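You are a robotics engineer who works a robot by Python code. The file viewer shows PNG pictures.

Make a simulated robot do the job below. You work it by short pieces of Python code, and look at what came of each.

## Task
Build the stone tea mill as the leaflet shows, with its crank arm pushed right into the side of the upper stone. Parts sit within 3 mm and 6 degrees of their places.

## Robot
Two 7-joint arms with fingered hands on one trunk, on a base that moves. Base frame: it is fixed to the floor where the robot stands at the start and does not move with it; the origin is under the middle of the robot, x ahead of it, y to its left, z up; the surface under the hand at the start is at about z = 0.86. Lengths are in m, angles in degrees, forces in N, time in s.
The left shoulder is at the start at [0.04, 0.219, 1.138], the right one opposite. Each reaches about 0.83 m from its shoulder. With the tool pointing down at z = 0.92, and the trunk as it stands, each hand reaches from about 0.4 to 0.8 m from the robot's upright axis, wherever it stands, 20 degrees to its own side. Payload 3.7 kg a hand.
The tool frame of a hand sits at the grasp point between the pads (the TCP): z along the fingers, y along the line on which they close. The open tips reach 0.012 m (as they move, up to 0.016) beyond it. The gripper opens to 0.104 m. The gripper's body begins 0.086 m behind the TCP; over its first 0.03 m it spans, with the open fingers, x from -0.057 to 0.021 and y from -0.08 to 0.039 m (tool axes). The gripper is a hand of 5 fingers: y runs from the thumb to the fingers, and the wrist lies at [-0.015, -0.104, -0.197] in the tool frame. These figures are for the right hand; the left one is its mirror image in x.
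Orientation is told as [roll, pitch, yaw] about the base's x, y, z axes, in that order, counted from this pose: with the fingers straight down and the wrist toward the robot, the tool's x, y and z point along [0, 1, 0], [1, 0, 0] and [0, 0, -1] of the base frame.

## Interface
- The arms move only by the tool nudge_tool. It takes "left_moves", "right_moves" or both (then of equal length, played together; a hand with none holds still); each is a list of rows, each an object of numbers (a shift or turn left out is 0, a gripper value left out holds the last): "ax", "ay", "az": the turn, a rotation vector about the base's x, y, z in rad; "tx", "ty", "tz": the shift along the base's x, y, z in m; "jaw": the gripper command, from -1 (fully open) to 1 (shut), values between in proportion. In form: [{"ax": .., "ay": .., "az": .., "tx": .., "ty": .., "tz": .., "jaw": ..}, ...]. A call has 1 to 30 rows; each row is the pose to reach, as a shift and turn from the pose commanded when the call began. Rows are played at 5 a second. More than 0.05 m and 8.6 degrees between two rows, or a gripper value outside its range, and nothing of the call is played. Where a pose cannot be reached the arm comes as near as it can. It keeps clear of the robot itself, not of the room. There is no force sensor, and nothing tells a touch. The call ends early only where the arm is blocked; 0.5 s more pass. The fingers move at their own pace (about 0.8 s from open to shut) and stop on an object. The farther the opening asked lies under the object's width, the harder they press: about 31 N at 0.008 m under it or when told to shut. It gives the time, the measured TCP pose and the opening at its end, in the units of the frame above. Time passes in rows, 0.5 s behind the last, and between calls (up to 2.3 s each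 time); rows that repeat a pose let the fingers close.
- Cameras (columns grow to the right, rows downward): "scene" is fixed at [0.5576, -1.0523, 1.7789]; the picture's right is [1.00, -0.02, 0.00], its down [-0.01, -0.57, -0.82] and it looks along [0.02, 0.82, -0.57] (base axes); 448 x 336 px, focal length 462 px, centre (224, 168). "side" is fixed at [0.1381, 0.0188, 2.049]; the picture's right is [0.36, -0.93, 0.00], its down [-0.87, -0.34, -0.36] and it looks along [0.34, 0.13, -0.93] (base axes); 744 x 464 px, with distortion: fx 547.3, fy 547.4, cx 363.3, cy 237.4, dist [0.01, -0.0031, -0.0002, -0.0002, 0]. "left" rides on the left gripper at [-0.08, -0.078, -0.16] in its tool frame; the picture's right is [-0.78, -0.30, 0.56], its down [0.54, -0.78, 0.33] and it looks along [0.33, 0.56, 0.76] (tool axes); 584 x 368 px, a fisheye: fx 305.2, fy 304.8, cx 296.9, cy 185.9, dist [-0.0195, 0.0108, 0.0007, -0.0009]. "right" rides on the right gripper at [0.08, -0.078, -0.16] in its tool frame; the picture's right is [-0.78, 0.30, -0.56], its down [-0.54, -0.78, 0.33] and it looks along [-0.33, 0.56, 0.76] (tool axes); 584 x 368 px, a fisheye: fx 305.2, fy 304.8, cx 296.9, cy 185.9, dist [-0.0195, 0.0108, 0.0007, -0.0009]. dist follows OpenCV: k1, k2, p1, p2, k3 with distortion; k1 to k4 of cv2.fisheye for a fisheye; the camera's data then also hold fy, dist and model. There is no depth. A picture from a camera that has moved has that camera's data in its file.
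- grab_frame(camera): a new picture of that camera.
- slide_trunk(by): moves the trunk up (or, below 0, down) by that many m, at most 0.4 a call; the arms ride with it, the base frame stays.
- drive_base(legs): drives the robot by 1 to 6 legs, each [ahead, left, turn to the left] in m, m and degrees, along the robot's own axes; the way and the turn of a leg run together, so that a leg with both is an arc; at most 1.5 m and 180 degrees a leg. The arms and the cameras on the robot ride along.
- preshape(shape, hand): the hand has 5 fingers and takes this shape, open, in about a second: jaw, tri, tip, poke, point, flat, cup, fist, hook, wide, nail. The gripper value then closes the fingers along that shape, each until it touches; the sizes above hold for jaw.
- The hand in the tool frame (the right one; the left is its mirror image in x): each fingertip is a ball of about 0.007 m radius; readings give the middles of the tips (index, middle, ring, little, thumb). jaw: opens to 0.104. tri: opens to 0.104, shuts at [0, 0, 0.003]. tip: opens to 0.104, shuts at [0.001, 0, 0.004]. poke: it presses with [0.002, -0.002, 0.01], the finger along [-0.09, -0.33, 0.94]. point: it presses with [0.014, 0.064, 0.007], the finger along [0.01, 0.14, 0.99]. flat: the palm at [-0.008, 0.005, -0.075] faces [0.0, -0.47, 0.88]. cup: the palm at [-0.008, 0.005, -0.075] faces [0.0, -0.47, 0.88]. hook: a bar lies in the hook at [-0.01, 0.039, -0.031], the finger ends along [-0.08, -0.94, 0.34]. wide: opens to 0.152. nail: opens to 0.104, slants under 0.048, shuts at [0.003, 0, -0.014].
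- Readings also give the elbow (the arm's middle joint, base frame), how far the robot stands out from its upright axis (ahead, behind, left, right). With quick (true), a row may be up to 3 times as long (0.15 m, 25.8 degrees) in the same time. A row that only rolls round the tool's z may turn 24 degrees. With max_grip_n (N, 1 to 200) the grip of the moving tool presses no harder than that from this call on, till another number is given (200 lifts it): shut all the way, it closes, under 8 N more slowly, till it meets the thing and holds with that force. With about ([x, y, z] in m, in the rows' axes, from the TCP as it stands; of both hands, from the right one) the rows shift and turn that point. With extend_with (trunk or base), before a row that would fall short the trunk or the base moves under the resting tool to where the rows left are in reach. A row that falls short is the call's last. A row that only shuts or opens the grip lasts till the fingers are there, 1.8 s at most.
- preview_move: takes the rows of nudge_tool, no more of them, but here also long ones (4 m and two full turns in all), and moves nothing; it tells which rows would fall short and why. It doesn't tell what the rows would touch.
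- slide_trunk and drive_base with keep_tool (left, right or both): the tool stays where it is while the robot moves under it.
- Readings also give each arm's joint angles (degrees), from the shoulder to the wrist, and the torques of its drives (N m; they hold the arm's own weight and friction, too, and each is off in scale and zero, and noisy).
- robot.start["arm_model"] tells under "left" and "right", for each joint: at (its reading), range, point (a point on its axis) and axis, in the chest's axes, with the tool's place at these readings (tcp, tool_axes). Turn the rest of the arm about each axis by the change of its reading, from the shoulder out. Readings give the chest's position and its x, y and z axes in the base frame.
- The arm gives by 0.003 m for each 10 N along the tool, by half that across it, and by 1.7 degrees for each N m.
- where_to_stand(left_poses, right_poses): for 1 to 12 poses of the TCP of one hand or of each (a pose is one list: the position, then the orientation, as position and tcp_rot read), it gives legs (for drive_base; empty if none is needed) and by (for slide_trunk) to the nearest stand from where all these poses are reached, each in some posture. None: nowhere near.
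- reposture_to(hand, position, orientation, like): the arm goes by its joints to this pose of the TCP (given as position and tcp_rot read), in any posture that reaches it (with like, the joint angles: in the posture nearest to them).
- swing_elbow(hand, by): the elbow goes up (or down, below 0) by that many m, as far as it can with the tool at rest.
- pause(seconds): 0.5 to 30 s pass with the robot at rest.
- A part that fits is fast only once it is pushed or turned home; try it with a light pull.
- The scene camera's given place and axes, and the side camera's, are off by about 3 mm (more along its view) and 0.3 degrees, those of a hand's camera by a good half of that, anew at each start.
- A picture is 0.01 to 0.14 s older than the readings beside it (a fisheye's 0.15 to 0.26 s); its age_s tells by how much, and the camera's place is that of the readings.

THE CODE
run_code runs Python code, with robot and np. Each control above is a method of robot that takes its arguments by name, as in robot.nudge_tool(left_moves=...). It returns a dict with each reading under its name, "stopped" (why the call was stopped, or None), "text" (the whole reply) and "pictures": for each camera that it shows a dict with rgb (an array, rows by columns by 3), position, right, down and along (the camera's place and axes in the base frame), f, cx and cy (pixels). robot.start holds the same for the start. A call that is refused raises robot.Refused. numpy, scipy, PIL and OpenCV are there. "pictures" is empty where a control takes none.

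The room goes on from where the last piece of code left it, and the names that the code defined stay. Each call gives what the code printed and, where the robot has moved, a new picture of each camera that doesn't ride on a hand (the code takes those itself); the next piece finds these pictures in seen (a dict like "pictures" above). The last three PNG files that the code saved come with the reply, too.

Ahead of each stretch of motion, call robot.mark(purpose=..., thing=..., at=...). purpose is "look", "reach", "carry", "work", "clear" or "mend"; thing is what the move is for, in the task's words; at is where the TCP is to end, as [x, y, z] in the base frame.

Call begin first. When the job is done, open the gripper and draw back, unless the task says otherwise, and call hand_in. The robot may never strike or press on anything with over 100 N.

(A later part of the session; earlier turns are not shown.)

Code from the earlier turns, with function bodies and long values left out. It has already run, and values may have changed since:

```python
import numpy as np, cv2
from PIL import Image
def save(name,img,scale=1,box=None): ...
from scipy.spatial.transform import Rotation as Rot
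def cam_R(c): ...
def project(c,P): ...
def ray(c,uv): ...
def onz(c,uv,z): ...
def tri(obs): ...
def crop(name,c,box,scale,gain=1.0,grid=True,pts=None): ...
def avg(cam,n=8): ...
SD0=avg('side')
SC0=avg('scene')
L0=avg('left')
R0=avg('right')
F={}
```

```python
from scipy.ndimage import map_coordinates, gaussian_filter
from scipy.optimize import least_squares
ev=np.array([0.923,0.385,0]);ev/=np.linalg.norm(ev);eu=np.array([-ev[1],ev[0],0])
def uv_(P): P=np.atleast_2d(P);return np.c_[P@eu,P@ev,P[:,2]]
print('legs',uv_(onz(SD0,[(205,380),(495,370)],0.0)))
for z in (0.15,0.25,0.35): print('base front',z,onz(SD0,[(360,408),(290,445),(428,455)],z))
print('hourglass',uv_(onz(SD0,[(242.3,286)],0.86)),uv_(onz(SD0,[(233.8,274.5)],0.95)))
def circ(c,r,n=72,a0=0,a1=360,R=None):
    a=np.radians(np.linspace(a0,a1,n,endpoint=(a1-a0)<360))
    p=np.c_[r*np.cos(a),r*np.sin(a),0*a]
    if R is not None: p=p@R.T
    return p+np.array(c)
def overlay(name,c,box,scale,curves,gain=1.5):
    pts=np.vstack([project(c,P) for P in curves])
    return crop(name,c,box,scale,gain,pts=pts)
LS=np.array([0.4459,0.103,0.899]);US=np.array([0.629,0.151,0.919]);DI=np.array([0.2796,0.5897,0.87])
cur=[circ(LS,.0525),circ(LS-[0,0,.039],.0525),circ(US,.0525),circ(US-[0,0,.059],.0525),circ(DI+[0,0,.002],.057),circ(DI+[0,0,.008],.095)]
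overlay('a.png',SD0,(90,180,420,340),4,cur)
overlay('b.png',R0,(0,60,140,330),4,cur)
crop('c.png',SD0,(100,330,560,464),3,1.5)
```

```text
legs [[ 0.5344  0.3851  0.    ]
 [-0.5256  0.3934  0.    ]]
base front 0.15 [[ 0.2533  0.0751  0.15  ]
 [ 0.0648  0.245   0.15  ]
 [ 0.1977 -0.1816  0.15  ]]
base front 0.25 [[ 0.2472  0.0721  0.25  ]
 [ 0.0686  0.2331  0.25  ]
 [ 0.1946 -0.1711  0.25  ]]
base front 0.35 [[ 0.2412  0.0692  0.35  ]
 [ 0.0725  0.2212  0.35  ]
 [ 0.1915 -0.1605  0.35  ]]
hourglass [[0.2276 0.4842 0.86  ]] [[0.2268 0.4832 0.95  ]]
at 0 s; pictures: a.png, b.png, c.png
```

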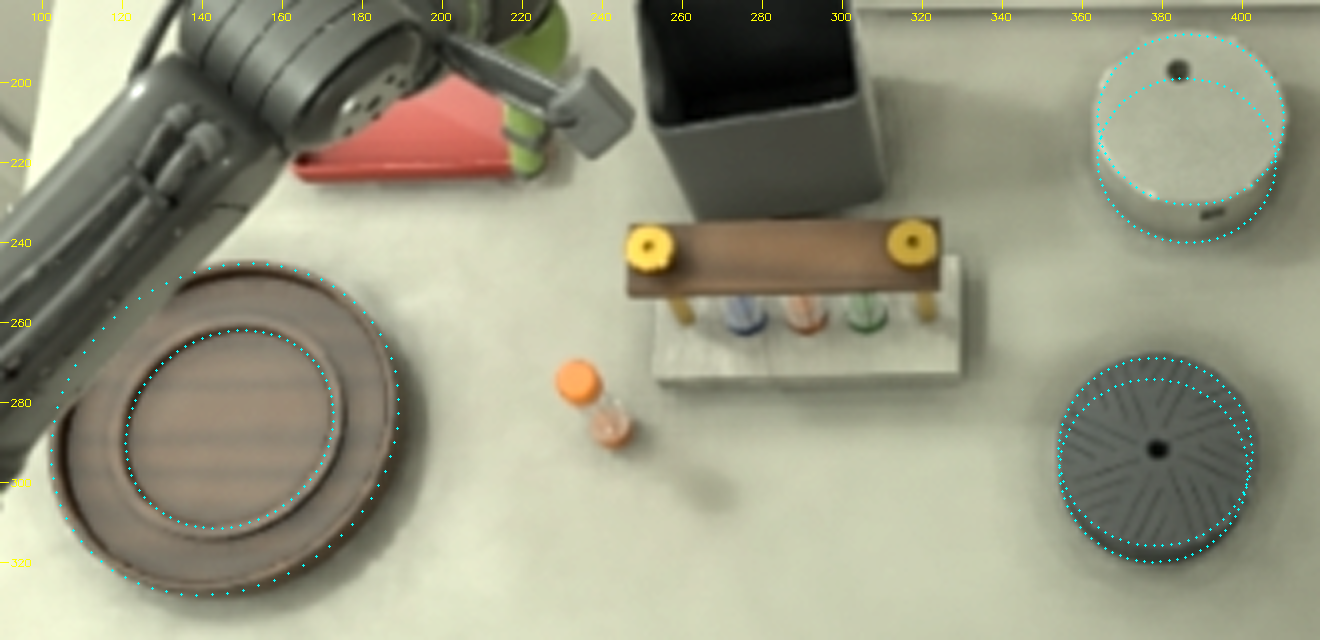

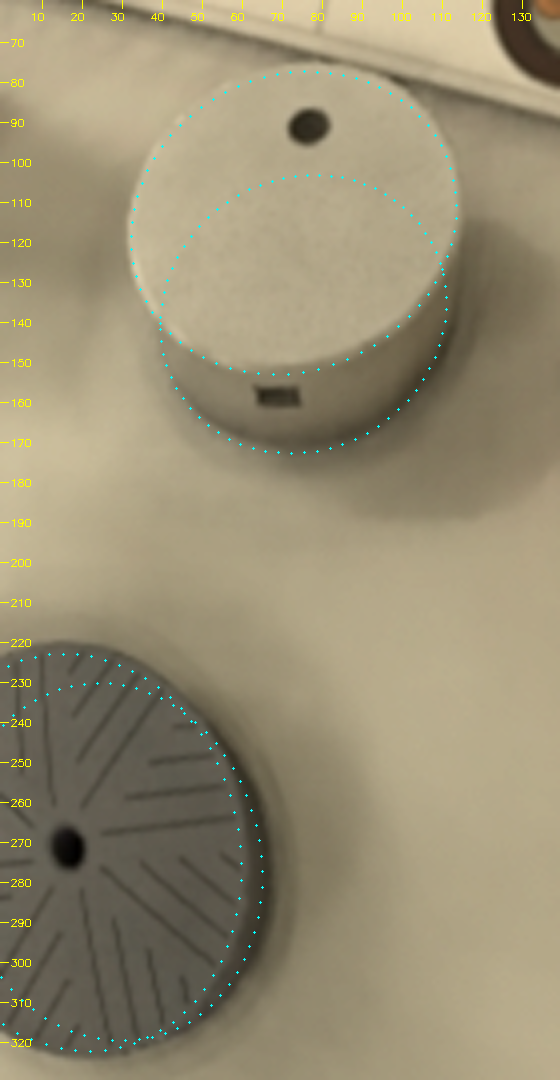

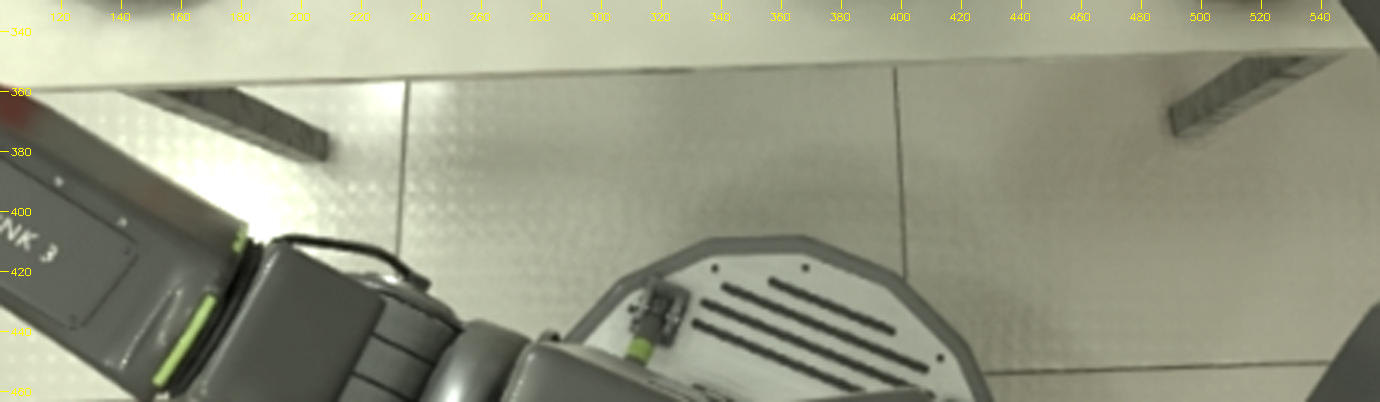

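```python
R00=np.array([[0,1,0],[1,0,0],[0,0,-1.]]).T
def Rrpy(r): return Rot.from_euler('xyz',r,degrees=True).as_matrix()@R00
def rpyR(R): return Rot.from_matrix(R@R00.T).as_euler('xyz',degrees=True)
def Ryaw(y): return Rrpy([0,0,y])
last=robot.start
def tool(h,r=None):
    r=r or last
    return np.array(r[h+'_position']),Rrpy(r[h+'_tcp_rot'])
# ---------- bundle adjustment ----------
views={}
def addview(name,cam,c,r=None):
    r=r or last
    views[name]=dict(cam=cam,c=c,rd={k:v for k,v in r.items() if k not in('pictures','text','arm_model')})
    if cam in('left','right'): PAR.setdefault('v_'+name,np.zeros(6));PRI['v_'+name]=(np.zeros(6),np.r_[[0.0012]*3,[0.0003]*3])
PAR={};PRI={}
for k,s in (('side',1),('scene',1),('left',.6),('right',.6)):
    PAR['c_'+k]=np.zeros(6);PRI['c_'+k]=(np.zeros(6),s*np.r_[[0.005]*3,0.003,0.003,0.005])
def camof(name,P=None):
    P=P or PAR
    v=views[name];c=dict(v['c']);R=cam_R(c)
    d=P['c_'+v['cam']].copy()
    if 'v_'+name in P:
        w=P['v_'+name]   # small turn about the wrist-ish point, and shift
        d=d+w
    c['position']=np.array(c['position'])+R.T@d[3:]
    R2=(R.T@Rot.from_rotvec(d[:3]).as_matrix()).T
    c['right'],c['down'],c['along']=R2
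    return c
OBS={}  # key -> (view, fn(P)->Nx3, uv, normals or None, sigma)
def addpt(view,name,uv,sig=0.35,init=None):
    if name not in PAR:
        PAR[name]=np.array(init,float) if init is not None else onz(camof(view),[uv],0.9)[0]
    OBS[(view,name)]=(view,(lambda P,n=name:P[n][None,:3]),np.array([uv],float),None,sig)
def edges(view,fn,w=2.5,pol=0,minmag=4,sm=0.6):
    c=camof(view);X=fn(PAR);uv=project(c,X)
    t=np.gradient(uv,axis=0);n=np.c_[t[:,1],-t[:,0]];n/=np.linalg.norm(n,axis=1,keepdims=True)
    cen=uv.mean(0)
    if np.sum((uv-cen)*n)<0: n=-n
    img=views[view]['c']['rgb'].astype(float)
    s=np.arange(-w-.5,w+.501,0.1)
    xy=uv[:,None,:]+s[None,:,None]*n[:,None,:]
    prof=np.stack([map_coordinates(gaussian_filter(img[...,k],sm),[xy[...,1],xy[...,0]],order=3,mode='nearest') for k in range(3)],-1)
    g=np.gradient(prof,0.1,axis=1)
    mag=np.linalg.norm(g,axis=2)/1.732 if pol==0 else pol*g.mean(2)
    i=mag.argmax(1);m=mag.max(1)
    H,W=img.shape[:2]
    ok=(i>3)&(i<len(s)-4)&(m>minmag)&(uv[:,0]>3)&(uv[:,0]<W-4)&(uv[:,1]>3)&(uv[:,1]<H-4)
    return uv+s[i][:,None]*n,n,ok
EDG={}
def addedge(view,name,fn,w=2.5,pol=0,sig=0.6,minmag=4,mask=None):
    EDG[(view,name)]=(fn,pol,sig,minmag,mask)
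    uv,n,ok=edges(view,fn,w,pol,minmag)
    if mask is not None: ok&=mask(uv)
    if ok.sum()>2: OBS[(view,name)]=(view,(lambda P,fn=fn,ok=ok:fn(P)[ok]),uv[ok],n[ok],sig)
    else: OBS.pop((view,name),None)
def reedge(w=1.5,only=None):
    for (v,nm),(fn,pol,sig,mm,mask) in list(EDG.items()):
        if only is None or only(v,nm): addedge(v,nm,fn,w,pol,sig,mm,mask)
class Spy(dict):
    def __init__(s,d): super().__init__(d);s.used=set()
    def __getitem__(s,k): s.used.add(k);return super().__getitem__(k)
EXTRA={}
def solve(free=None,keys=None,verbose=True,iters=8):
    keys=list(OBS) if keys is None else keys
    blocks=[]
    def mk(k):
        view,fn,uv,n,sig=OBS[k]
        def f(P):
            d=project(camof(view,P),fn(P))-uv
            return (d.ravel() if n is None else (d*n).sum(1))/sig
        return f
    fs=[(k,mk(k),True) for k in keys]+[(k,f,False) for k,f in EXTRA.items()]
    deps=[]
    for k,f,rb in fs:
        s=Spy(PAR);f(s);deps.append(s.used)
    names=sorted(set().union(*deps))
    if free is not None: names=[n for n in names if free(n)]
    off={};N=0
    for n in names: off[n]=N;N+=len(PAR[n])
    for it in range(iters):
        H=np.zeros((N,N));g=np.zeros(N)
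        for (k,f,rb),dp in zip(fs,deps):
            dp=[n for n in dp if n in off]
            if not dp: continue
            r=f(PAR);J=[];idx=[]
            for n in dp:
                for j in range(len(PAR[n])):
                    o=PAR[n][j];PAR[n][j]=o+1e-6;J.append((f(PAR)-r)/1e-6);PAR[n][j]=o;idx.append(off[n]+j)
            J=np.array(J).T
            w=1/(1+(r/(1.5 if it>1 else 5))**2) if rb else np.ones(len(r))
            H[np.ix_(idx,idx)]+=J.T@(J*w[:,None]);g[idx]+=J.T@(r*w)
        for n in names:
            sl=np.arange(off[n],off[n]+len(PAR[n]))
            if n in PRI:
                m,s=PRI[n];H[sl,sl]+=1/np.asarray(s)**2;g[sl]+=(PAR[n]-m)/np.asarray(s)**2
            else: H[sl,sl]+=1/0.3**2
        dx=-np.linalg.solve(H,g)
        for n in names: PAR[n]=PAR[n]+dx[off[n]:off[n]+len(PAR[n])]
        if np.abs(dx).max()<1e-5 and it>2: break
    C=np.linalg.inv(H);global SIG
    SIG={n:np.sqrt(np.diag(C)[off[n]:off[n]+len(PAR[n])]) for n in names}
    if verbose:
        for k,f,rb in fs:
            r=f(PAR)
            if rb:
                r=r*OBS[k][4]
                if verbose>1 or np.sqrt(np.median(r**2))>0.5: print('  res',k,len(r),np.round(r,2) if len(r)==2 else round(float(np.sqrt(np.median(r**2))),2))
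def show(*ns):
    for n in ns: print(n,PAR[n],'+-',np.round(SIG.get(n,np.zeros(1))*1000,2))
def viewfit(name,view,box,scale,gain=1.6):
    c=camof(view);img=crop(None,c,box,scale,gain)
    x0,y0=box[:2]
    for k,(v,fn,uv,n,sig) in OBS.items():
        if v!=view: continue
        for p in uv: cv2.circle(img,(int((p[0]-x0+.5)*scale),int((p[1]-y0+.5)*scale)),1,(255,0,0),-1)
        for p in project(c,fn(PAR)): cv2.circle(img,(int((p[0]-x0+.5)*scale),int((p[1]-y0+.5)*scale)),1,(0,255,255),-1)
    if name: Image.fromarray(img).save(name)
    return img
def blob(view,uv,r=5,dark=True):
    img=views[view]['c']['rgb'].astype(float).mean(2)
    p=np.array(uv,float)
    for it in range(5):
        yy,xx=np.mgrid[0:img.shape[0],0:img.shape[1]]
        d=np.hypot(xx-p[0],yy-p[1]);ring=(d>r)&(d<r+1.5);ins=d<=r
        bg=np.median(img[ring]);w=(bg-img[ins]) if dark else (img[ins]-bg)
        w=np.clip((w/w.max()-.15)/.5,0,1)
        p=np.array([(w*xx[ins]).sum(),(w*yy[ins]).sum()])/w.sum()
    return p
addview('SD0','side',SD0);addview('SC0','scene',SC0);addview('L0','left',L0);addview('R0','right',R0)
for v,uv,r in (('SD0',(383.9,197.1),4),('R0',(76.5,91),7),('L0',(460.7,80.9),6)): addpt(v,'feed',blob(v,uv,r),.25)
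for v,uv,r in (('SD0',(378.9,291.7),4),('R0',(16.5,271.25),7),('SC0',(179.3,190.1),2.5),('L0',(580,165),5)): addpt(v,'lowhole',blob(v,uv,r) if v!='L0' else (579.7,164.8),.3)
for v,uv,r in (('SD0',(392.5,233.1),4.5),('R0',(68.75,158.5),7),('SC0',(224.1,186.5),2.6)): addpt(v,'socket',blob(v,uv,r),.4)
for v,uv in (('SD0',(574.7,228.3)),('SC0',(295.9,286.7)),('R0',(339.5,214))): addpt(v,'eye',blob(v,uv,3),.3,[.758,-.266,.872])
for v,uv in (('SD0',(317.3,239.8)),('L0',(486.6,181.8))): addpt(v,'knobR',blob(v,uv,3 if v=='SD0' else 4),.3,[.5,.25,.98])
for v,uv in (('SD0',(251.5,241)),('L0',(407.3,288))): addpt(v,'knobL',blob(v,uv,3 if v=='SD0' else 4),.3,[.45,.38,.98])
solve();show('feed','lowhole','socket','eye','knobR','knobL','c_side','c_scene','c_left','c_right')
```

```text
res ('SD0', 'socket') 2 [-0.52 -1.82]
feed [0.6554 0.1681 0.9179] +- [2.34 1.62 3.29]
lowhole [0.4472 0.1024 0.9005] +- [1.73 1.55 3.25]
socket [0.5869 0.1208 0.9016] +- [2.11 1.83 3.75]
eye [ 0.7615 -0.2648  0.8719] +- [2.3  2.25 2.81]
knobR [0.4788 0.2522 0.9955] +- [1.85 1.6  3.53]
knobL [0.4276 0.3782 0.9957] +- [2.05 2.51 7.35]
c_side [ 0.0008 -0.0001 -0.0006 -0.0005  0.0002 -0.0007] +- [2.41 2.33 2.47 2.62 2.64 3.73]
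c_scene [ 0.0023  0.0041 -0.0032  0.0014 -0.0008  0.0005] +- [2.54 2.18 3.61 2.74 2.77 4.65]
c_left [-0.0007  0.0012  0.0011  0.0003  0.0002 -0.0012] +- [2.78 2.73 2.63 1.51 1.5  2.06]
c_right [-0.0005  0.      0.0006 -0.0001  0.0001  0.001 ] +- [2.63 2.72 2.44 1.49 1.48 2.1 ]
at 0 s; pictures: none, as the robot has not moved
```

```python
OBS.pop(('SD0','socket'))
PAR['rs']=np.array([.055,.054]);PAR['zt']=np.array([.86]);PRI['zt']=(np.array([.86]),[.005])
PAR['us']=np.array([.630,.151,.919])
PAR['dish']=np.array([.2796,.5897]);PAR['dg']=np.array([.057,.868,.061,.873,.095,.879])
def az(view,xy):
    p=camof(view)['position'];return np.degrees(np.arctan2(p[1]-xy[1],p[0]-xy[0]))
def stone_edges(view,key,ri,top=True,bot=True,w=3,half=55,full=True):
    a=az(view,PAR[key])
    if top:
        addedge(view,key+'_topfar',lambda P:circ(P[key],P['rs'][ri],30,a+105,a+255),w)
        if full: addedge(view,key+'_topnear',lambda P:circ(P[key],P['rs'][ri]-.001,24,a-70,a+70),w,sig=1.2)
    if bot: addedge(view,key+'_bot',lambda P:circ([P[key][0],P[key][1],P['zt'][0]+.001],P['rs'][ri],24,a-half,a+half),w,sig=1.0)
for v in ('SD0','SC0','L0','R0'):
    stone_edges(v,'lowhole',0,full=(v!='SD0'),w=2.5)
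for v in ('SD0','L0','R0'):
    stone_edges(v,'us',1,w=2.5,bot=False)
stone_edges('SC0','us',1,top=False,w=2)
solve();reedge();solve();reedge();solve()
show('feed','lowhole','us','rs','zt','socket','c_side','c_scene','c_left','c_right')
a=viewfit(None,'R0',(0,60,140,330),4);b=viewfit(None,'L0',(430,0,584,270),4)
Image.fromarray(np.hstack([a,b])).save('a.png')
a=viewfit(None,'SD0',(340,180,420,330),7);b=viewfit(None,'SC0',(155,110,265,260),7)
Image.fromarray(np.hstack([a,b])).save('b.png')
```

```text
res ('L0', 'lowhole_topnear') 17 0.71
  res ('R0', 'us_topnear') 22 0.58
  res ('L0', 'lowhole_topnear') 15 0.6
  res ('R0', 'us_topnear') 23 0.55
  res ('L0', 'lowhole_topnear') 15 0.61
  res ('R0', 'us_topnear') 24 0.6
feed [0.6557 0.1687 0.9177] +- [2.08 1.57 2.6 ]
lowhole [0.4474 0.1026 0.9   ] +- [1.67 1.49 2.5 ]
us [0.6321 0.1538 0.9156] +- [1.99 1.55 2.53]
rs [0.055  0.0548] +- [0.27 0.27]
zt [0.8595] +- [2.56]
socket [0.5874 0.1221 0.9001] +- [1.95 1.88 3.21]
c_side [ 0.001  -0.0004  0.0002 -0.0001  0.0001 -0.002 ] +- [2.34 2.27 2.24 2.55 2.59 3.35]
c_scene [ 0.0027  0.0044 -0.005   0.0009 -0.0002  0.0015] +- [2.2  2.07 3.05 2.71 2.72 4.35]
c_left [-0.0016  0.0011  0.0006  0.     -0.0001 -0.0006] +- [2.64 2.62 2.42 1.49 1.47 1.9 ]
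c_right [ 0.0002  0.0001  0.0013 -0.0002  0.0003  0.0004] +- [2.49 2.52 2.29 1.42 1.44 1.86]
at 0 s; pictures: a.png, b.png
```

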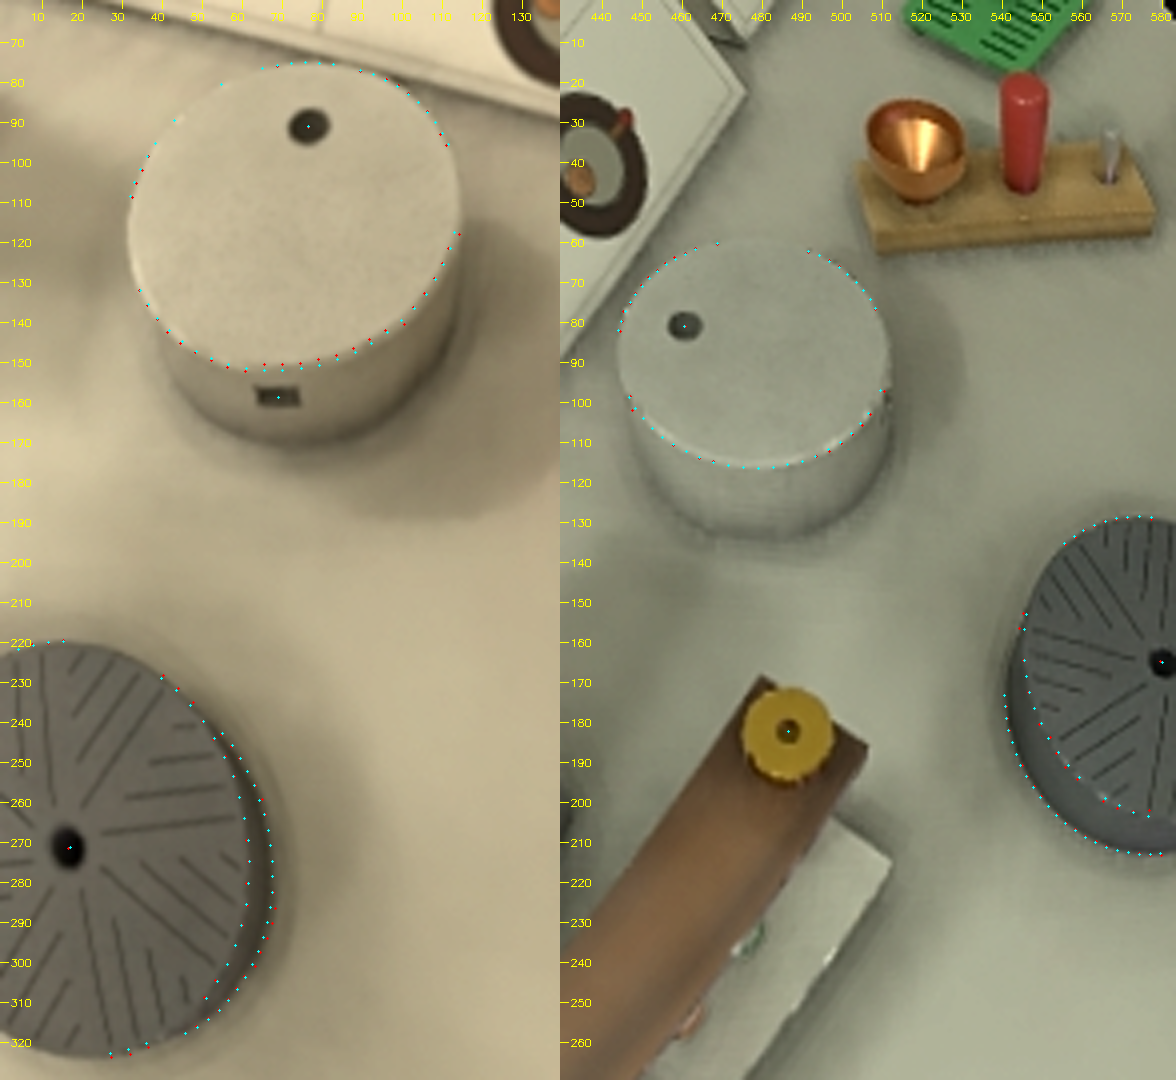

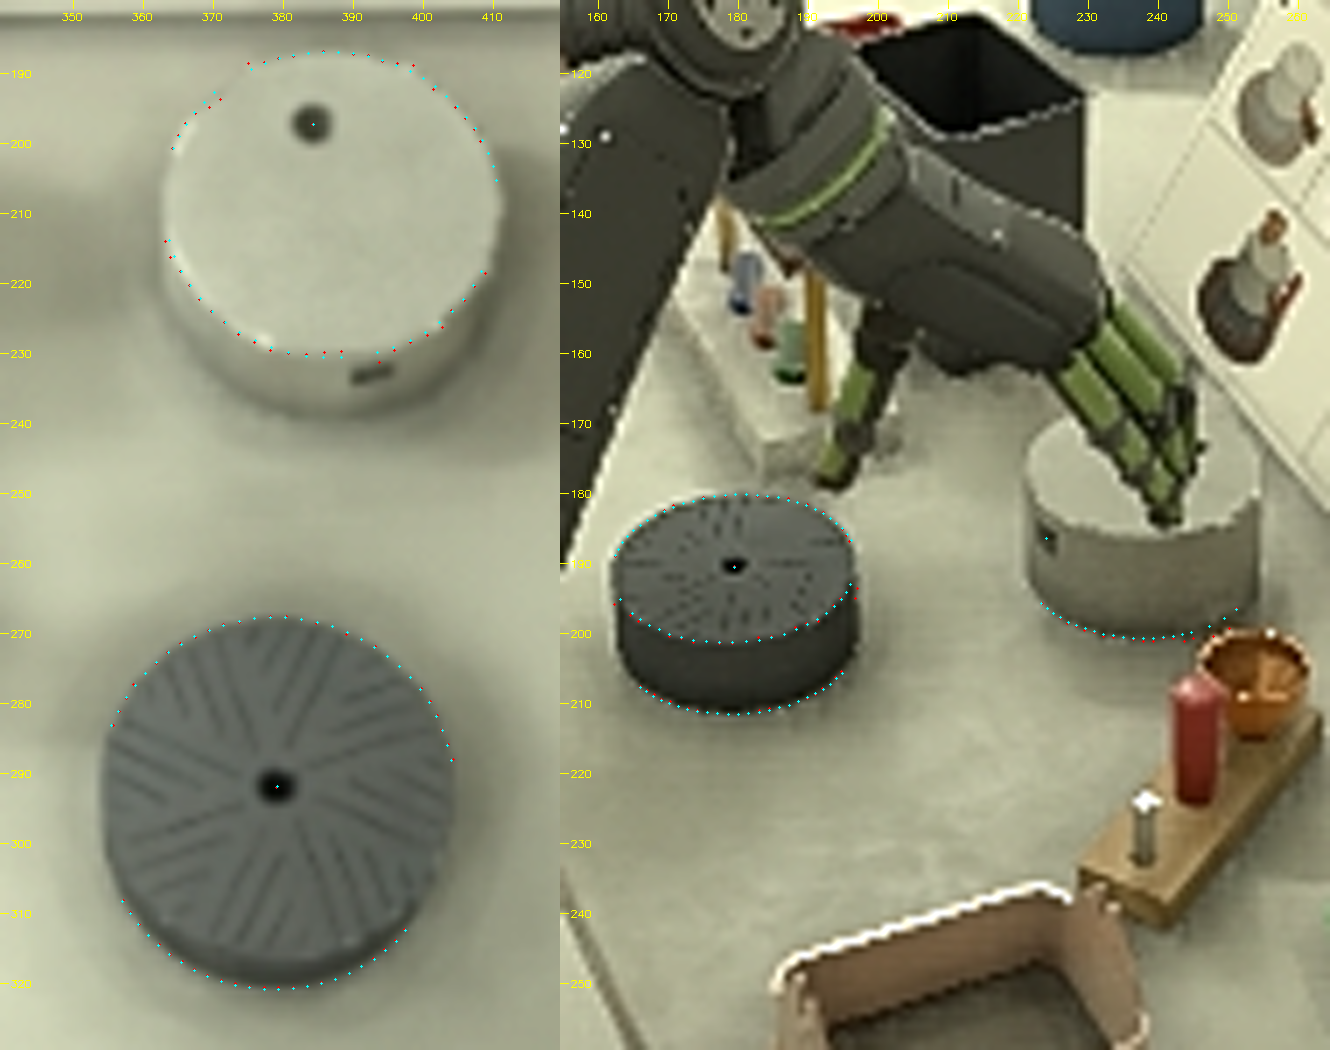

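```python
from scipy.spatial.transform import Slerp
CMD={'left':[np.array([0.4628,0.3973,1.1461]),Ryaw(0),-1.],'right':[np.array([0.5635,-0.0836,1.0866]),Ryaw(0),-1.]}
def path(h,wps,vmax=0.045,wmax=7.5,blend=0.05,vend=0.008,acc=0.018,start=None,n=None):
    """wps: list of (pos,R or None,jaw or None). Rounded corners, eased speed. -> list of (p,R,jaw)"""
    s0=start or CMD[h]
    P=[np.array(s0[0])];Rs=[s0[1]];J=[s0[2]]
    for w in wps:
        P.append(np.array(w[0],float));Rs.append(Rs[-1] if len(w)<2 or w[1] is None else w[1]);J.append(J[-1] if len(w)<3 or w[2] is None else w[2])
    P=np.array(P);rs=Rot.from_matrix(np.array(Rs))
    L=np.array([max(np.linalg.norm(P[i+1]-P[i]),np.degrees((rs[i+1]*rs[i].inv()).magnitude())/wmax*vmax,1e-5) for i in range(len(P)-1)])
    S=np.r_[0,np.cumsum(L)]
    lin=lambda s:np.array([np.interp(s,S,P[:,k]) for k in range(3)])
    def pos(s):
        for i in range(1,len(P)-1):
            b=min(blend,L[i-1]*(.5 if i>1 else .75),L[i]*(.5 if i<len(P)-2 else .75))
            if abs(s-S[i])<b:
                t=(s-S[i]+b)/(2*b);return (1-t)**2*lin(S[i]-b)+2*t*(1-t)*P[i]+t*t*lin(S[i]+b)
        return lin(s)
    sl=Slerp(S,rs);T=S[-1]
    m=1
    while True:
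        k=np.arange(m);v=np.minimum(np.minimum(acc*(k+1),vend+acc*(m-1-k)),vmax)
        if v.sum()>=T and (n is None or m>=n): break
        m+=1
    ss=np.minimum(np.cumsum(v)*T/v.sum(),T)
    return [(pos(s),sl(s).as_matrix(),float(np.interp(s,S,J))) for s in ss]
def torows(h,pl):
    p0,R0_,j0=CMD[h];out=[]
    for p,R,j in pl:
        a=Rot.from_matrix(R@R0_.T).as_rotvec();t=p-p0
        out.append(dict(ax=float(a[0]),ay=float(a[1]),az=float(a[2]),tx=float(t[0]),ty=float(t[1]),tz=float(t[2]),jaw=float(np.clip(j,-1,1))))
    return out
def status(r,hs=('left','right')):
    print('t',r['time'],'stopped:',r['stopped'])
    for h in hs:
        p,R=tool(h,r)
        print(h,p,r[h+'_tcp_rot'],'gap',r[h+'_finger_gap'],'err mm',np.round((p-CMD[h][0])*1000,1),'deg',np.round(np.degrees(Rot.from_matrix(R@CMD[h][1].T).as_rotvec()),1))
        print('   q',r[h+'_joint angles'],'tau',r[h+'_joint torques'],'elbow',r[h+'_elbow'])
def go(left=None,right=None,**kw):
    global last
    a={}
    if left and right:
        n=max(len(left),len(right));left=left+[left[-1]]*(n-len(left));right=right+[right[-1]]*(n-len(right))
    if left: a['left_moves']=torows('left',left)
    if right: a['right_moves']=torows('right',right)
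    r=robot.nudge_tool(**a,**kw);last=r
    if left: CMD['left']=list(left[-1])
    if right: CMD['right']=list(right[-1])
    status(r,[h for h,x in(('left',left),('right',right)) if x])
    if r['stopped']: print(r['text'])
    return r
def prev(h,pl):
    r=robot.preview_move(**{h+'_moves':torows(h,pl)});print(r['text']);return r
def W(p,yaw,j=-1): return (np.array(p,float),Ryaw(yaw),j)
D=PAR['dish']
prev('left',[W([.447,.12,1.08],0),W([.447,.105,.88],0),W([.447,.105,1.04],0),W([.40,.35,1.04],25),W([*D,1.04],45),W([*D,.89],45),W([*D,1.05],45),W([.45,.3,1.08],15),W([.622,-.064,1.0],-15),W([.622,-.064,.9],-15),W([.622,-.064,1.06],-15),W([*D,1.05],45),W([*D,.93],45),W([*D,1.06],45),W([.632,.154,1.06],0),W([.632,.154,.895],0)])
prev('right',[W([.76,-.28,1.0],20),W([.76,-.27,.865],55)])
print(uv_(onz(camof('SD0'),[(574.7,228.3),(597.5,213.7)],.872)),onz(camof('SD0'),[(574.7,228.3),(597.5,213.7)],.872))
```

```text
Traceback (most recent call last):
  File "code8", line 57, in <module>
    prev('left',[W([.447,.12,1.08],0),W([.447,.105,.88],0),W([.447,.105,1.04],0),W([.40,.35,1.04],25),W([*D,1.04],45),W([*D,.89],45),W([*D,1.05],45),W([.45,.3,1.08],15),W([.622,-.064,1.0],-15),W([.622,-.064,.9],-15),W([.622,-.064,1.06],-15),W([*D,1.05],45),W([*D,.93],45),W([*D,1.06],45),W([.632,.154,1.06],0),W([.632,.154,.895],0)])
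    ~~~~^^^^^^^^^^^^^^^^^^^^^^^^^^^^^^^^^^^^^^^^^^^^^^^^^^^^^^^^^^^^^^^^^^^^^^^^^^^^^^^^^^^^^^^^^^^^^^^^^^^^^^^^^^^^^^^^^^^^^^^^^^^^^^^^^^^^^^^^^^^^^^^^^^^^^^^^^^^^^^^^^^^^^^^^^^^^^^^^^^^^^^^^^^^^^^^^^^^^^^^^^^^^^^^^^^^^^^^^^^^^^^^^^^^^^^^^^^^^^^^^^^^^^^^^^^^^^^^^^^^^^^^^^^^^^^^^^^^^^^^^^^^^^^^^^^^^^^^^^^^^^^^^^^^^^^^^^^^^^^^^^^^^^
  File "code8", line 54, in prev
    r=robot.preview_move(**{h+'_moves':torows(h,pl)});print(r['text']);return r
Refused: row 15 goes too far
at 0 s; pictures: scene, side
```

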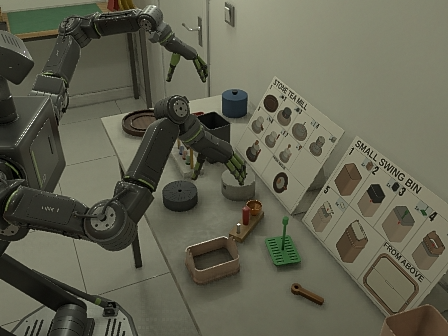

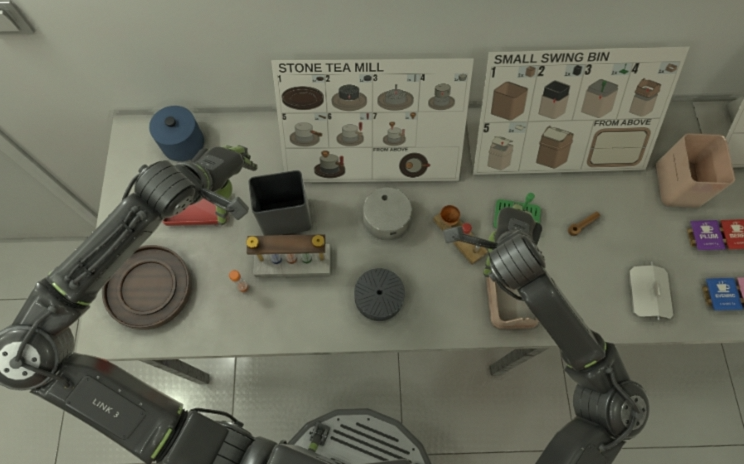

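```python
prev('left',[W([.447,.12,1.08],0),W([.447,.105,.88],0),W([.447,.105,1.04],0),W([.40,.35,1.04],25),W([*D,1.04],45),W([*D,.89],45),W([*D,1.05],45),W([.45,.3,1.08],15),W([.622,-.064,1.0],-15),W([.622,-.064,.9],-15),W([.622,-.064,1.06],-15)])
prev('left',[W([.632,.154,1.06],0),W([.632,.154,.895],0),W([.632,.154,1.06],0),W([*D,1.06],20),W([*D,.93],20)])
prev('right',[W([.76,-.28,1.0],20),W([.76,-.27,.865],55)])
print(uv_(onz(camof('SD0'),[(574.7,228.3),(597.5,213.7)],.872)),onz(camof('SD0'),[(574.7,228.3),(597.5,213.7)],.872))
```

```text
left hand would fall short: row 2, 9, 10, 11 (row 2: joint 1, 2 at its end (1 is at the shoulder); short by 0.027 m and 0.0 degrees; another posture of the arm reaches the last pose; with extend_with the robot looks for a place from which the rows are in reach)
left fingertips at the last pose, as now bent (base frame): [[0.675, -0.087, 1.059], [0.68, -0.071, 1.058], [0.686, -0.055, 1.062], [0.687, -0.039, 1.081], [0.564, -0.051, 1.06]]
left hand would fall short: row 1, 2, 3 (row 1: joint 1, 2 at its end (1 is at the shoulder); short by 0.021 m and 0.0 degrees; another posture of the arm reaches the last pose; with extend_with the robot looks for a place from which the rows are in reach)
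left fingertips at the last pose, as now bent (base frame): [[0.335, 0.602, 0.929], [0.33, 0.618, 0.928], [0.325, 0.634, 0.932], [0.317, 0.647, 0.951], [0.223, 0.567, 0.93]]
right hand would fall short: row 1, 2 (row 1: joint 7 at its end (1 is at the shoulder); short by 0.085 m and 5.0 degrees; no clear posture reaches the last pose from here; it does with the base 0.2 m ahead and 0.0 to the left; with extend_with the robot looks for a place from which the rows are in reach)
right fingertips at the last pose, as now bent (base frame): [[0.787, -0.22, 0.864], [0.801, -0.229, 0.863], [0.815, -0.238, 0.867], [0.826, -0.249, 0.886], [0.725, -0.319, 0.865]]
[[-0.5381  0.6009  0.872 ]
 [-0.5975  0.6364  0.872 ]] [[ 0.7618 -0.2653  0.872 ]
 [ 0.8173 -0.3064  0.872 ]]
at 0 s; pictures: scene, side
```

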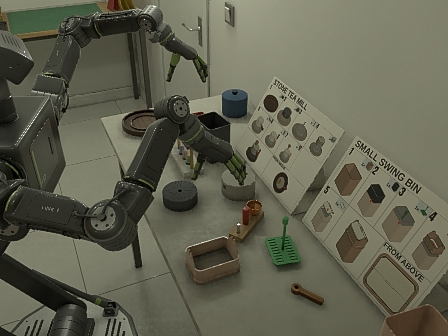

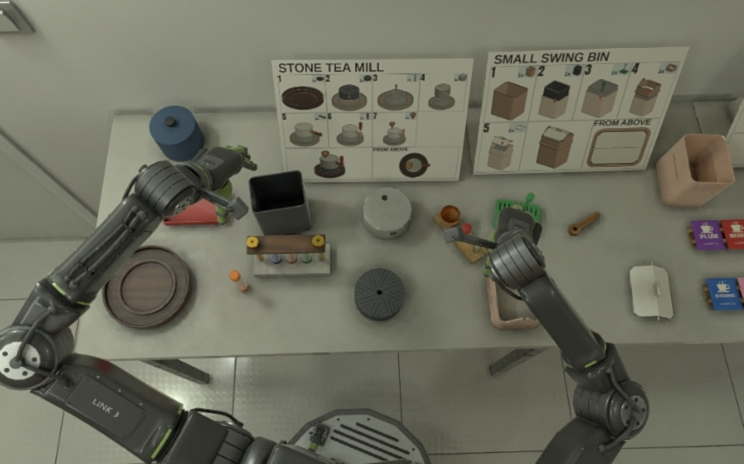

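```python
AM=robot.start['arm_model']
def fk(h,q,chest=None,full=False):
    m=AM[h];R=np.eye(3);t=np.zeros(3);pts=[];axs=[]
    for i in range(7):
        p=np.array(m['point'][i]);a=np.array(m['axis'][i]);a=a/np.linalg.norm(a)
        pts.append(R@p+t);axs.append(R@a)
        Ri=Rot.from_rotvec(a*np.radians(q[i]-m['at'][i])).as_matrix()
        t=R@(p-Ri@p)+t;R=R@Ri
    p=R@np.array(m['tcp'])+t;Rt=R@np.array(m['tool_axes']).T
    cp,cR=chest if chest is not None else (np.array(last['chest position']),np.array(last['chest axes']).T)
    if full: return cp+cR@p,cR@Rt,np.array(pts)@cR.T+cp,np.array(axs)@cR.T
    return cp+cR@p,cR@Rt
def ik(h,p,R,q0,chest=None,it=60,center=0.0):
    q=np.array(q0,float);rg=np.array(AM[h]['range']);mid=rg.mean(1);hw=(rg[:,1]-rg[:,0])/2
    for k in range(it):
        pp,RR,pts,axs=fk(h,q,chest,True)
        e=np.r_[p-pp,.3*Rot.from_matrix(R@RR.T).as_rotvec()]
        J=np.vstack([np.cross(axs,pp-pts).T,.3*axs.T])
        Ji=J.T@np.linalg.inv(J@J.T+1e-4*np.eye(6))
        z=-((q-mid)/hw)**5*center*(k<it-8)
        dq=np.degrees(Ji@e+(np.eye(7)-Ji@J)@z)
        dq*=min(1,15/np.abs(dq).max()) if np.abs(dq).max()>0 else 1
        q=np.clip(q+dq,rg[:,0]+1,rg[:,1]-1)
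        if center==0 and np.linalg.norm(e)<1e-4: break
    pp,RR,pts,axs=fk(h,q,chest,True)
    return q,np.linalg.norm(np.r_[p-pp,.3*Rot.from_matrix(R@RR.T).as_rotvec()]),pts
def sols(h,p,R,chest=None,n=30,seed=0):
    rng=np.random.default_rng(seed);rg=np.array(AM[h]['range']);out=[]
    for i in range(n):
        q,e,pts=ik(h,np.array(p),R,rng.uniform(rg[:,0],rg[:,1])*.8,chest,center=.3,it=70)
        if e<1e-3 and all(np.abs(q-o[0]).max()>15 for o in out): out.append((q,np.minimum(q-rg[:,0],rg[:,1]-q).min(),pts[3]))
    return sorted(out,key=lambda o:-o[1])
print(fk('left',last['left_joint angles'])[0],fk('right',last['right_joint angles'])[0])
for nm,p,y in (('lsup',[.447,.105,1.05],0),('ls',[.447,.105,.88],0),('dish',[*D,.89],45),('pin',[.622,-.064,.9],-15),('us',[.632,.154,.895],0)):
    print(nm)
    for q,mg,el in sols('left',p,Ryaw(y),n=20): print('  ',np.round(q),round(mg),np.round(el,2))
```

```text
[0.4613 0.3949 1.1484] [ 0.5623 -0.0851  1.089 ]
lsup
   [ 117.   39.  -98.  121. -104.   82.  -97.] 23 [0.27 0.4  1.25]
   [113.  40. -94. 121.  74. -85.  83.] 23 [0.28 0.41 1.24]
   [-45. 146.  61. 121.  83. -66.  87.] 1 [0.24 0.38 1.32]
ls
   [  91.   39. -104.  124. -135.   78.  -87.] 20 [0.3  0.4  1.14]
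   [ 80.  40. -91. 124.  42. -85.  87.] 20 [0.29 0.41 1.09]
   [  29.   14.  -32.  124.    8. -110.   36.] 5 [0.21 0.29 0.88]
dish
   [  41.  120.  -73.  118. -127.   36. -103.] 26 [-0.05  0.5   1.25]
   [  65.  118.  -86.  118. -125.   47. -114.] 26 [-0.08  0.51  1.19]
   [108.  13. 110. 118. 127.  63.  78.] 26 [0.33 0.31 1.23]
   [ 96.   9. 104. 118. -50. -73. -94.] 26 [0.35 0.29 1.17]
   [ 57. 118. -82. 118.  55. -43.  69.] 26 [-0.07  0.51  1.21]
   [-29.  45.  56. 118.  41. -88.  28.] 26 [-0.05  0.46  0.95]
   [ 31. 122. -68. 118.  51. -32.  84.] 25 [-0.03  0.5   1.27]
   [ -46.   52.   60.  118. -133.   79. -142.] 20 [-0.08  0.48  1.  ]
   [-27. 145. -56. 118. 139.  22.  27.] 2 [0.16 0.42 1.36]
pin
   [ 81.   3. -82.  62.  51. -66.  49.] 26 [0.35 0.22 1.09]
   [  92.    3. -103.   62. -113.   55. -124.] 26 [0.36 0.21 1.15]
   [ 72.   0. -65.  62.  38. -73.  41.] 23 [0.34 0.2  1.05]
us
   [  92.   32. -102.   81. -119.   58. -120.] 45 [0.32 0.37 1.14]
   [ 72.  31. -70.  81.  46. -72.  49.] 43 [0.31 0.37 1.06]
   [ 57.  21. -41.  81.  29. -83.  34.] 32 [0.3  0.32 0.98]
   [ 48.   6. -17.  81.   9. -89.  16.] 26 [0.29 0.25 0.94]
at 0 s; pictures: none, as the robot has not moved
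```

```python
def chest_at(x,y,hd,dz=0):
    R=Rot.from_euler('z',hd,degrees=True).as_matrix();return (np.array([x,y,1.1376+dz])+R@[.003,0,0],R)
def dirv(a): return np.array([np.cos(np.radians(a)),np.sin(np.radians(a)),0])
ch=chest_at(0.007,0.127,45)
D3=np.r_[D,0]
for nm,p,y in (('pin',[.622,-.064,.9],20),('pin',[.622,-.064,.9],-10),('dishpin',[*D,.93],80),('dishpin',[*D,.93],50),('us',[.632,.154,.895],60),('us',[.632,.154,.895],30),('crank',[.772,-.273,.866],53.5),('crankup',[.74,-.24,.98],53.5),('ins200',D3+.1*dirv(200)+[0,0,.948],110),('ins230',D3+.1*dirv(230)+[0,0,.948],140)):
    print(nm,y)
    for q,mg,el in sols('right',p,Ryaw(y),ch,n=14): print('  ',np.round(q),round(mg),np.round(el,2))
```

```text
pin 20
   [ 102.   12.  104.  116.  -57.  -80. -110.] 28 [0.46 0.15 1.2 ]
   [-28.  47.  57. 116.  54. -85.  10.] 28 [ 0.3  -0.23  0.95]
   [ 53. 119. -78. 116.  71. -32.  41.] 28 [ 0.32 -0.28  1.22]
   [  20.  125.  -63.  116. -116.   14. -120.] 22 [ 0.35 -0.23  1.3 ]
   [ 10. 129. -59. 116.  42.  -7.  87.] 18 [ 0.36 -0.2   1.32]
   [ -46.   54.   62.  116. -120.   73. -162.] 10 [ 0.3  -0.27  1.01]
   [-10. 137. -56. 116. 118.  12.  20.] 10 [ 0.39 -0.13  1.35]
   [   1.   32.   58.  116. -145.  106.  169.] 3 [ 0.33 -0.12  0.88]
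pin -10
   [ 97.  -0. 103. 122. -51. -64. -80.] 22 [0.43 0.21 1.17]
   [  32.  117.  -61.  122. -127.   49.  -88.] 22 [ 0.35 -0.25  1.25]
   [104.   2. 108. 122. 128.  58.  95.] 22 [0.43 0.2  1.21]
   [ 36. 116. -63. 122.  53. -51.  90.] 22 [ 0.35 -0.25  1.24]
   [ 56. 113. -75. 122.  52. -58.  83.] 22 [ 0.34 -0.27  1.2 ]
dishpin 80
   [ 80.   2. -79.  80.  54. -71.  44.] 25 [0.41 0.23 1.09]
   [  97.    2. -102.   80. -110.   55. -127.] 25 [0.41 0.23 1.17]
dishpin 50
   [ 83.  -5. -83.  77.  45. -86.  76.] 18 [0.38 0.25 1.1 ]
   [  99.   -6. -104.   77. -115.   72.  -94.] 17 [0.38 0.26 1.18]
us 60
   [ 11.  72.  -5. 104.  74. -64.   0.] 40 [ 0.43 -0.19  1.04]
   [-29. 105.   9. 104.  96. -30.   4.] 37 [ 0.45 -0.18  1.2 ]
   [-31. 132. -13. 104.  10.   8. 109.] 15 [ 0.45 -0.08  1.31]
   [ 102.   -9.  111.  104.  -62.  -83. -116.] 14 [0.39 0.24 1.2 ]
   [ -34.  139.  -18.  104. -126.  -13. -109.] 8 [ 0.45 -0.05  1.32]
   [  17.   41.   17.  104. -127.   94.  165.] 7 [ 0.4  -0.09  0.92]
us 30
   [ -30.  115.    5.  113. -121.   36. -107.] 31 [ 0.45 -0.14  1.25]
   [  50.   83.  -56.  113. -125.   61. -128.] 31 [ 0.45 -0.19  1.11]
   [-31. 112.   8. 113.  59. -39.  70.] 31 [ 0.46 -0.15  1.23]
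   [ 42.  82. -47. 113.  55. -63.  51.] 31 [ 0.45 -0.19  1.1 ]
   [  25.   17.   26.  113.   12. -106.   -8.] 9 [0.36 0.03 0.87]
   [111. -14. 122. 113. 123.  56.  81.] 9 [0.36 0.25 1.24]
   [104. -18. 114. 113. -55. -63. -94.] 5 [0.35 0.27 1.21]
crank 53.5
crankup 53.5
   [ -8. 105. -41.  29.  -2.  76.  95.] 27 [ 0.43 -0.2   1.2 ]
   [ 60.  93. -50.  29. -62.  84. 108.] 27 [ 0.42 -0.22  1.15]
   [-11.  86.  43.  29. -85.  90. 110.] 25 [ 0.43 -0.22  1.13]
   [ -42.  113.  -65.   29. -124.  -83.  -98.] 24 [ 0.46 -0.16  1.21]
   [ -4.  86.  39.  29.  92. -91. -70.] 24 [ 0.43 -0.21  1.13]
   [ 114.   64.   94.   29.  -81.  -94. -101.] 21 [ 0.48 -0.13  1.18]
ins200 110
   [ 80.   1. -78.  89.  67. -67.  22.] 24 [0.41 0.23 1.09]
   [  98.    2.  -98.   89.  -98.   48. -153.] 19 [0.41 0.23 1.18]
ins230 140
   [ 77.   8. -72.  87.  89. -70. -21.] 31 [0.43 0.2  1.08]
   [ 86.  10. -83.  87. -82.  61. 159.] 13 [0.44 0.2  1.12]
at 0 s; pictures: none, as the robot has not moved
```

```python
q0=np.array(last['left_joint angles'])
for like in ([100,40,-90,121,60,-85,85],[70,40,-60,121,60,-85,60],[50,35,-35,121,50,-95,40],[20,35,0,121,50,-100,20]):
    q1,e,pts=ik('left',np.array([.447,.125,1.08]),Ryaw(0),like)
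    print(np.round(q1),round(e,4),np.round(pts[3],2))
    for t in (.2,.4,.6,.8):
        p,R,pts,_=fk('left',q0+(q1-q0)*t,full=True);print('    ',np.round(p,2),np.round(rpyR(R)),np.round(pts[3],2))
for y in (0,20,45):
    print('dish',y)
    for q,mg,el in sols('left',[*D,.93],Ryaw(y),n=20): print('  ',np.round(q),round(mg),np.round(el,2))
```

```text
[109.  43. -84. 120.  76. -91.  76.] 0.0 [0.27 0.42 1.22]
     [0.42 0.44 1.1 ] [-12.   3.  14.] [0.05 0.53 1.2 ]
     [0.43 0.39 1.05] [-23.   9.  15.] [0.07 0.54 1.13]
     [0.45 0.29 1.04] [-26.  12.   9.] [0.15 0.52 1.1 ]
     [0.46 0.18 1.06] [-18.   9.   2.] [0.23 0.48 1.13]
[  88.   37.  -58.  120.   65. -109.   70.] 0.0 [0.31 0.4  1.14]
     [0.42 0.44 1.09] [-9.  5. 13.] [0.05 0.53 1.2 ]
     [0.42 0.41 1.04] [-17.  11.  16.] [0.08 0.53 1.11]
     [0.44 0.32 1.02] [-19.  14.  11.] [0.15 0.51 1.07]
     [0.45 0.22 1.04] [-13.  11.   5.] [0.24 0.46 1.07]
[  83.   34.  -52.  120.   62. -114.   67.] 0.0001 [0.31 0.38 1.12]
     [0.42 0.45 1.09] [-9.  5. 13.] [0.05 0.53 1.19]
     [0.41 0.41 1.03] [-16.  12.  16.] [0.08 0.53 1.11]
     [0.44 0.33 1.01] [-18.  15.  11.] [0.15 0.51 1.06]
     [0.45 0.22 1.03] [-12.  11.   5.] [0.24 0.46 1.06]
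[  83.   34.  -52.  120.   62. -114.   67.] 0.0001 [0.31 0.38 1.12]
     [0.42 0.45 1.09] [-9.  5. 13.] [0.05 0.53 1.19]
     [0.41 0.41 1.03] [-16.  12.  16.] [0.08 0.53 1.11]
     [0.44 0.33 1.01] [-18.  15.  11.] [0.15 0.51 1.06]
     [0.45 0.22 1.03] [-12.  11.   5.] [0.24 0.46 1.06]
dish 0
   [127.  27. 107. 104.  94.  74.  48.] 40 [0.26 0.38 1.3 ]
   [ 119.   25.  104.  104.  -80.  -82. -131.] 33 [0.29 0.37 1.27]
   [ 82. 120. -89. 104. 105. -49. -22.] 27 [-0.1   0.5   1.16]
   [-31.  52.  67. 104.  76. -88. -21.] 27 [-0.05  0.48  0.98]
   [ 19. 129. -67. 104.  -3.  23. 107.] 18 [-0.01  0.48  1.31]
   [ 10. 131. -65. 104.  19.  24.  89.] 16 [0.02 0.47 1.33]
   [ -27.   51.   66.  104. -106.   91.  158.] 14 [-0.04  0.48  0.97]
   [  -9.  138.  -64.  104. -126.  -33. -118.] 9 [0.08 0.45 1.36]
dish 20
   [127.  22. 108. 112. 105.  64.  58.] 32 [0.27 0.36 1.31]
   [ 112.   18.  102.  112.  -67.  -79. -117.] 32 [0.32 0.34 1.24]
   [-31.  49.  66. 112.  62. -88.   1.] 27 [-0.05  0.47  0.97]
   [ 81. 122. -88. 112.  84. -47.  14.] 25 [-0.11  0.5   1.16]
   [ 53. 124. -76. 112.  93. -30.  15.] 23 [-0.08  0.49  1.24]
   [  9. 135. -64. 112.  27.   7.  99.] 12 [0.02 0.46 1.35]
   [   1.  138.  -63.  112. -118.  -12. -113.] 9 [0.05 0.45 1.36]
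   [  69.  122.  -83.  112.  -93.   40. -165.] 7 [-0.1  0.5  1.2]
   [  -9.   42.   63.  112. -130.  103.  171.] 1 [0.02 0.44 0.91]
dish 45
   [  66.  120.  -79.  119. -117.   52. -121.] 25 [-0.09  0.5   1.2 ]
   [113.  11. 104. 119. 119.  62.  81.] 25 [0.33 0.3  1.26]
   [ 63. 121. -78. 119.  63. -50.  60.] 25 [-0.09  0.5   1.21]
   [104.   9. 100. 119. -58. -71. -93.] 25 [0.34 0.29 1.21]
   [-32.  51.  61. 119.  47. -92.  31.] 23 [-0.05  0.48  0.97]
   [  38.  125.  -66.  119. -116.   36. -110.] 22 [-0.06  0.49  1.28]
   [ 34. 126. -65. 119.  64. -34.  73.] 21 [-0.05  0.49  1.29]
at 0 s; pictures: none, as the robot has not moved
```

```python
tgt=np.array([.447,.135,1.12])
q1,e,pts=ik('left',tgt,Ryaw(0),[120,45,-100,120,80,-80,82])
print(np.round(q1),round(e,4),np.round(pts[3],2))
zs=[fk('left',q0+(q1-q0)*t)[0] for t in np.linspace(0,1,11)];print(np.round(zs,2))
assert min(z[2] for z in zs)>1.06
robot.mark(purpose='reach',thing='lower stone',at=[.447,.105,.882])
last=robot.reposture_to(hand='left',position=tgt.tolist(),orientation=[0,0,0],like=[float(x) for x in q1])
CMD['left']=[tgt,Ryaw(0),-1.];status(last,['left'])
last=robot.preshape(shape='wide',hand='left');status(last);print(last['left_fingertips'],last['trunk travel left (down, up)'],last['chest position'])
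L1=avg('left',6);addview('L1','left',L1);save('l.png',L1['rgb'],2)
```

```text
[126.  43. -96. 116.  86. -84.  73.] 0.0 [0.24 0.42 1.28]
[[0.46 0.39 1.15]
 [0.44 0.43 1.13]
 [0.43 0.44 1.11]
 [0.43 0.42 1.09]
 [0.44 0.38 1.07]
 [0.45 0.33 1.07]
 [0.46 0.27 1.07]
 [0.46 0.22 1.08]
 [0.46 0.17 1.1 ]
 [0.45 0.14 1.11]
 [0.45 0.14 1.12]]
t 5.7 stopped: None
left [0.4471 0.1357 1.1196] [-0.1, 0.3, 0.2] gap 0.1036 err mm [ 0.1  0.7 -0.4] deg [-0.1  0.3  0.2]
   q [123.7, 43.4, -93.1, 116.1, 85.5, -86.2, 73.1] tau [11.68, -1.88, 4.94, -1.61, -0.77, 0.16, 0.11] elbow [0.2442, 0.423, 1.2727]
t 6.6 stopped: None
left [0.4471 0.1355 1.1197] [-0.1, 0.3, 0.2] gap 0.1497 err mm [ 0.1  0.5 -0.3] deg [-0.1  0.3  0.2]
   q [123.7, 43.4, -93.1, 116.1, 85.5, -86.2, 73.1] tau [11.49, -1.37, 5.06, -1.7, -0.87, 0.31, 0.13] elbow [0.2442, 0.423, 1.2727]
right [ 0.5637 -0.084   1.0865] [-0.1, 0.2, 0.0] gap 0.1037 err mm [ 0.2 -0.4 -0.1] deg [-0.1  0.2  0. ]
   q [88.2, 22.4, -58.9, 90.5, -126.1, 101.8, -125.8] tau [17.3, 0.18, 6.62, 1.22, -0.6, -0.45, 0.16] elbow [0.3384, -0.3216, 1.1396]
[[-0.0058, 0.0819, -0.0123], [0.0111, 0.0822, -0.012], [0.0279, 0.0794, -0.0145], [0.0436, 0.0732, -0.032], [0.0008, -0.0821, -0.0142]] [-0.375, 0.096] [0.0019, 0.0005, 1.1364]
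at 7 s; pictures: scene, side, l.png
```

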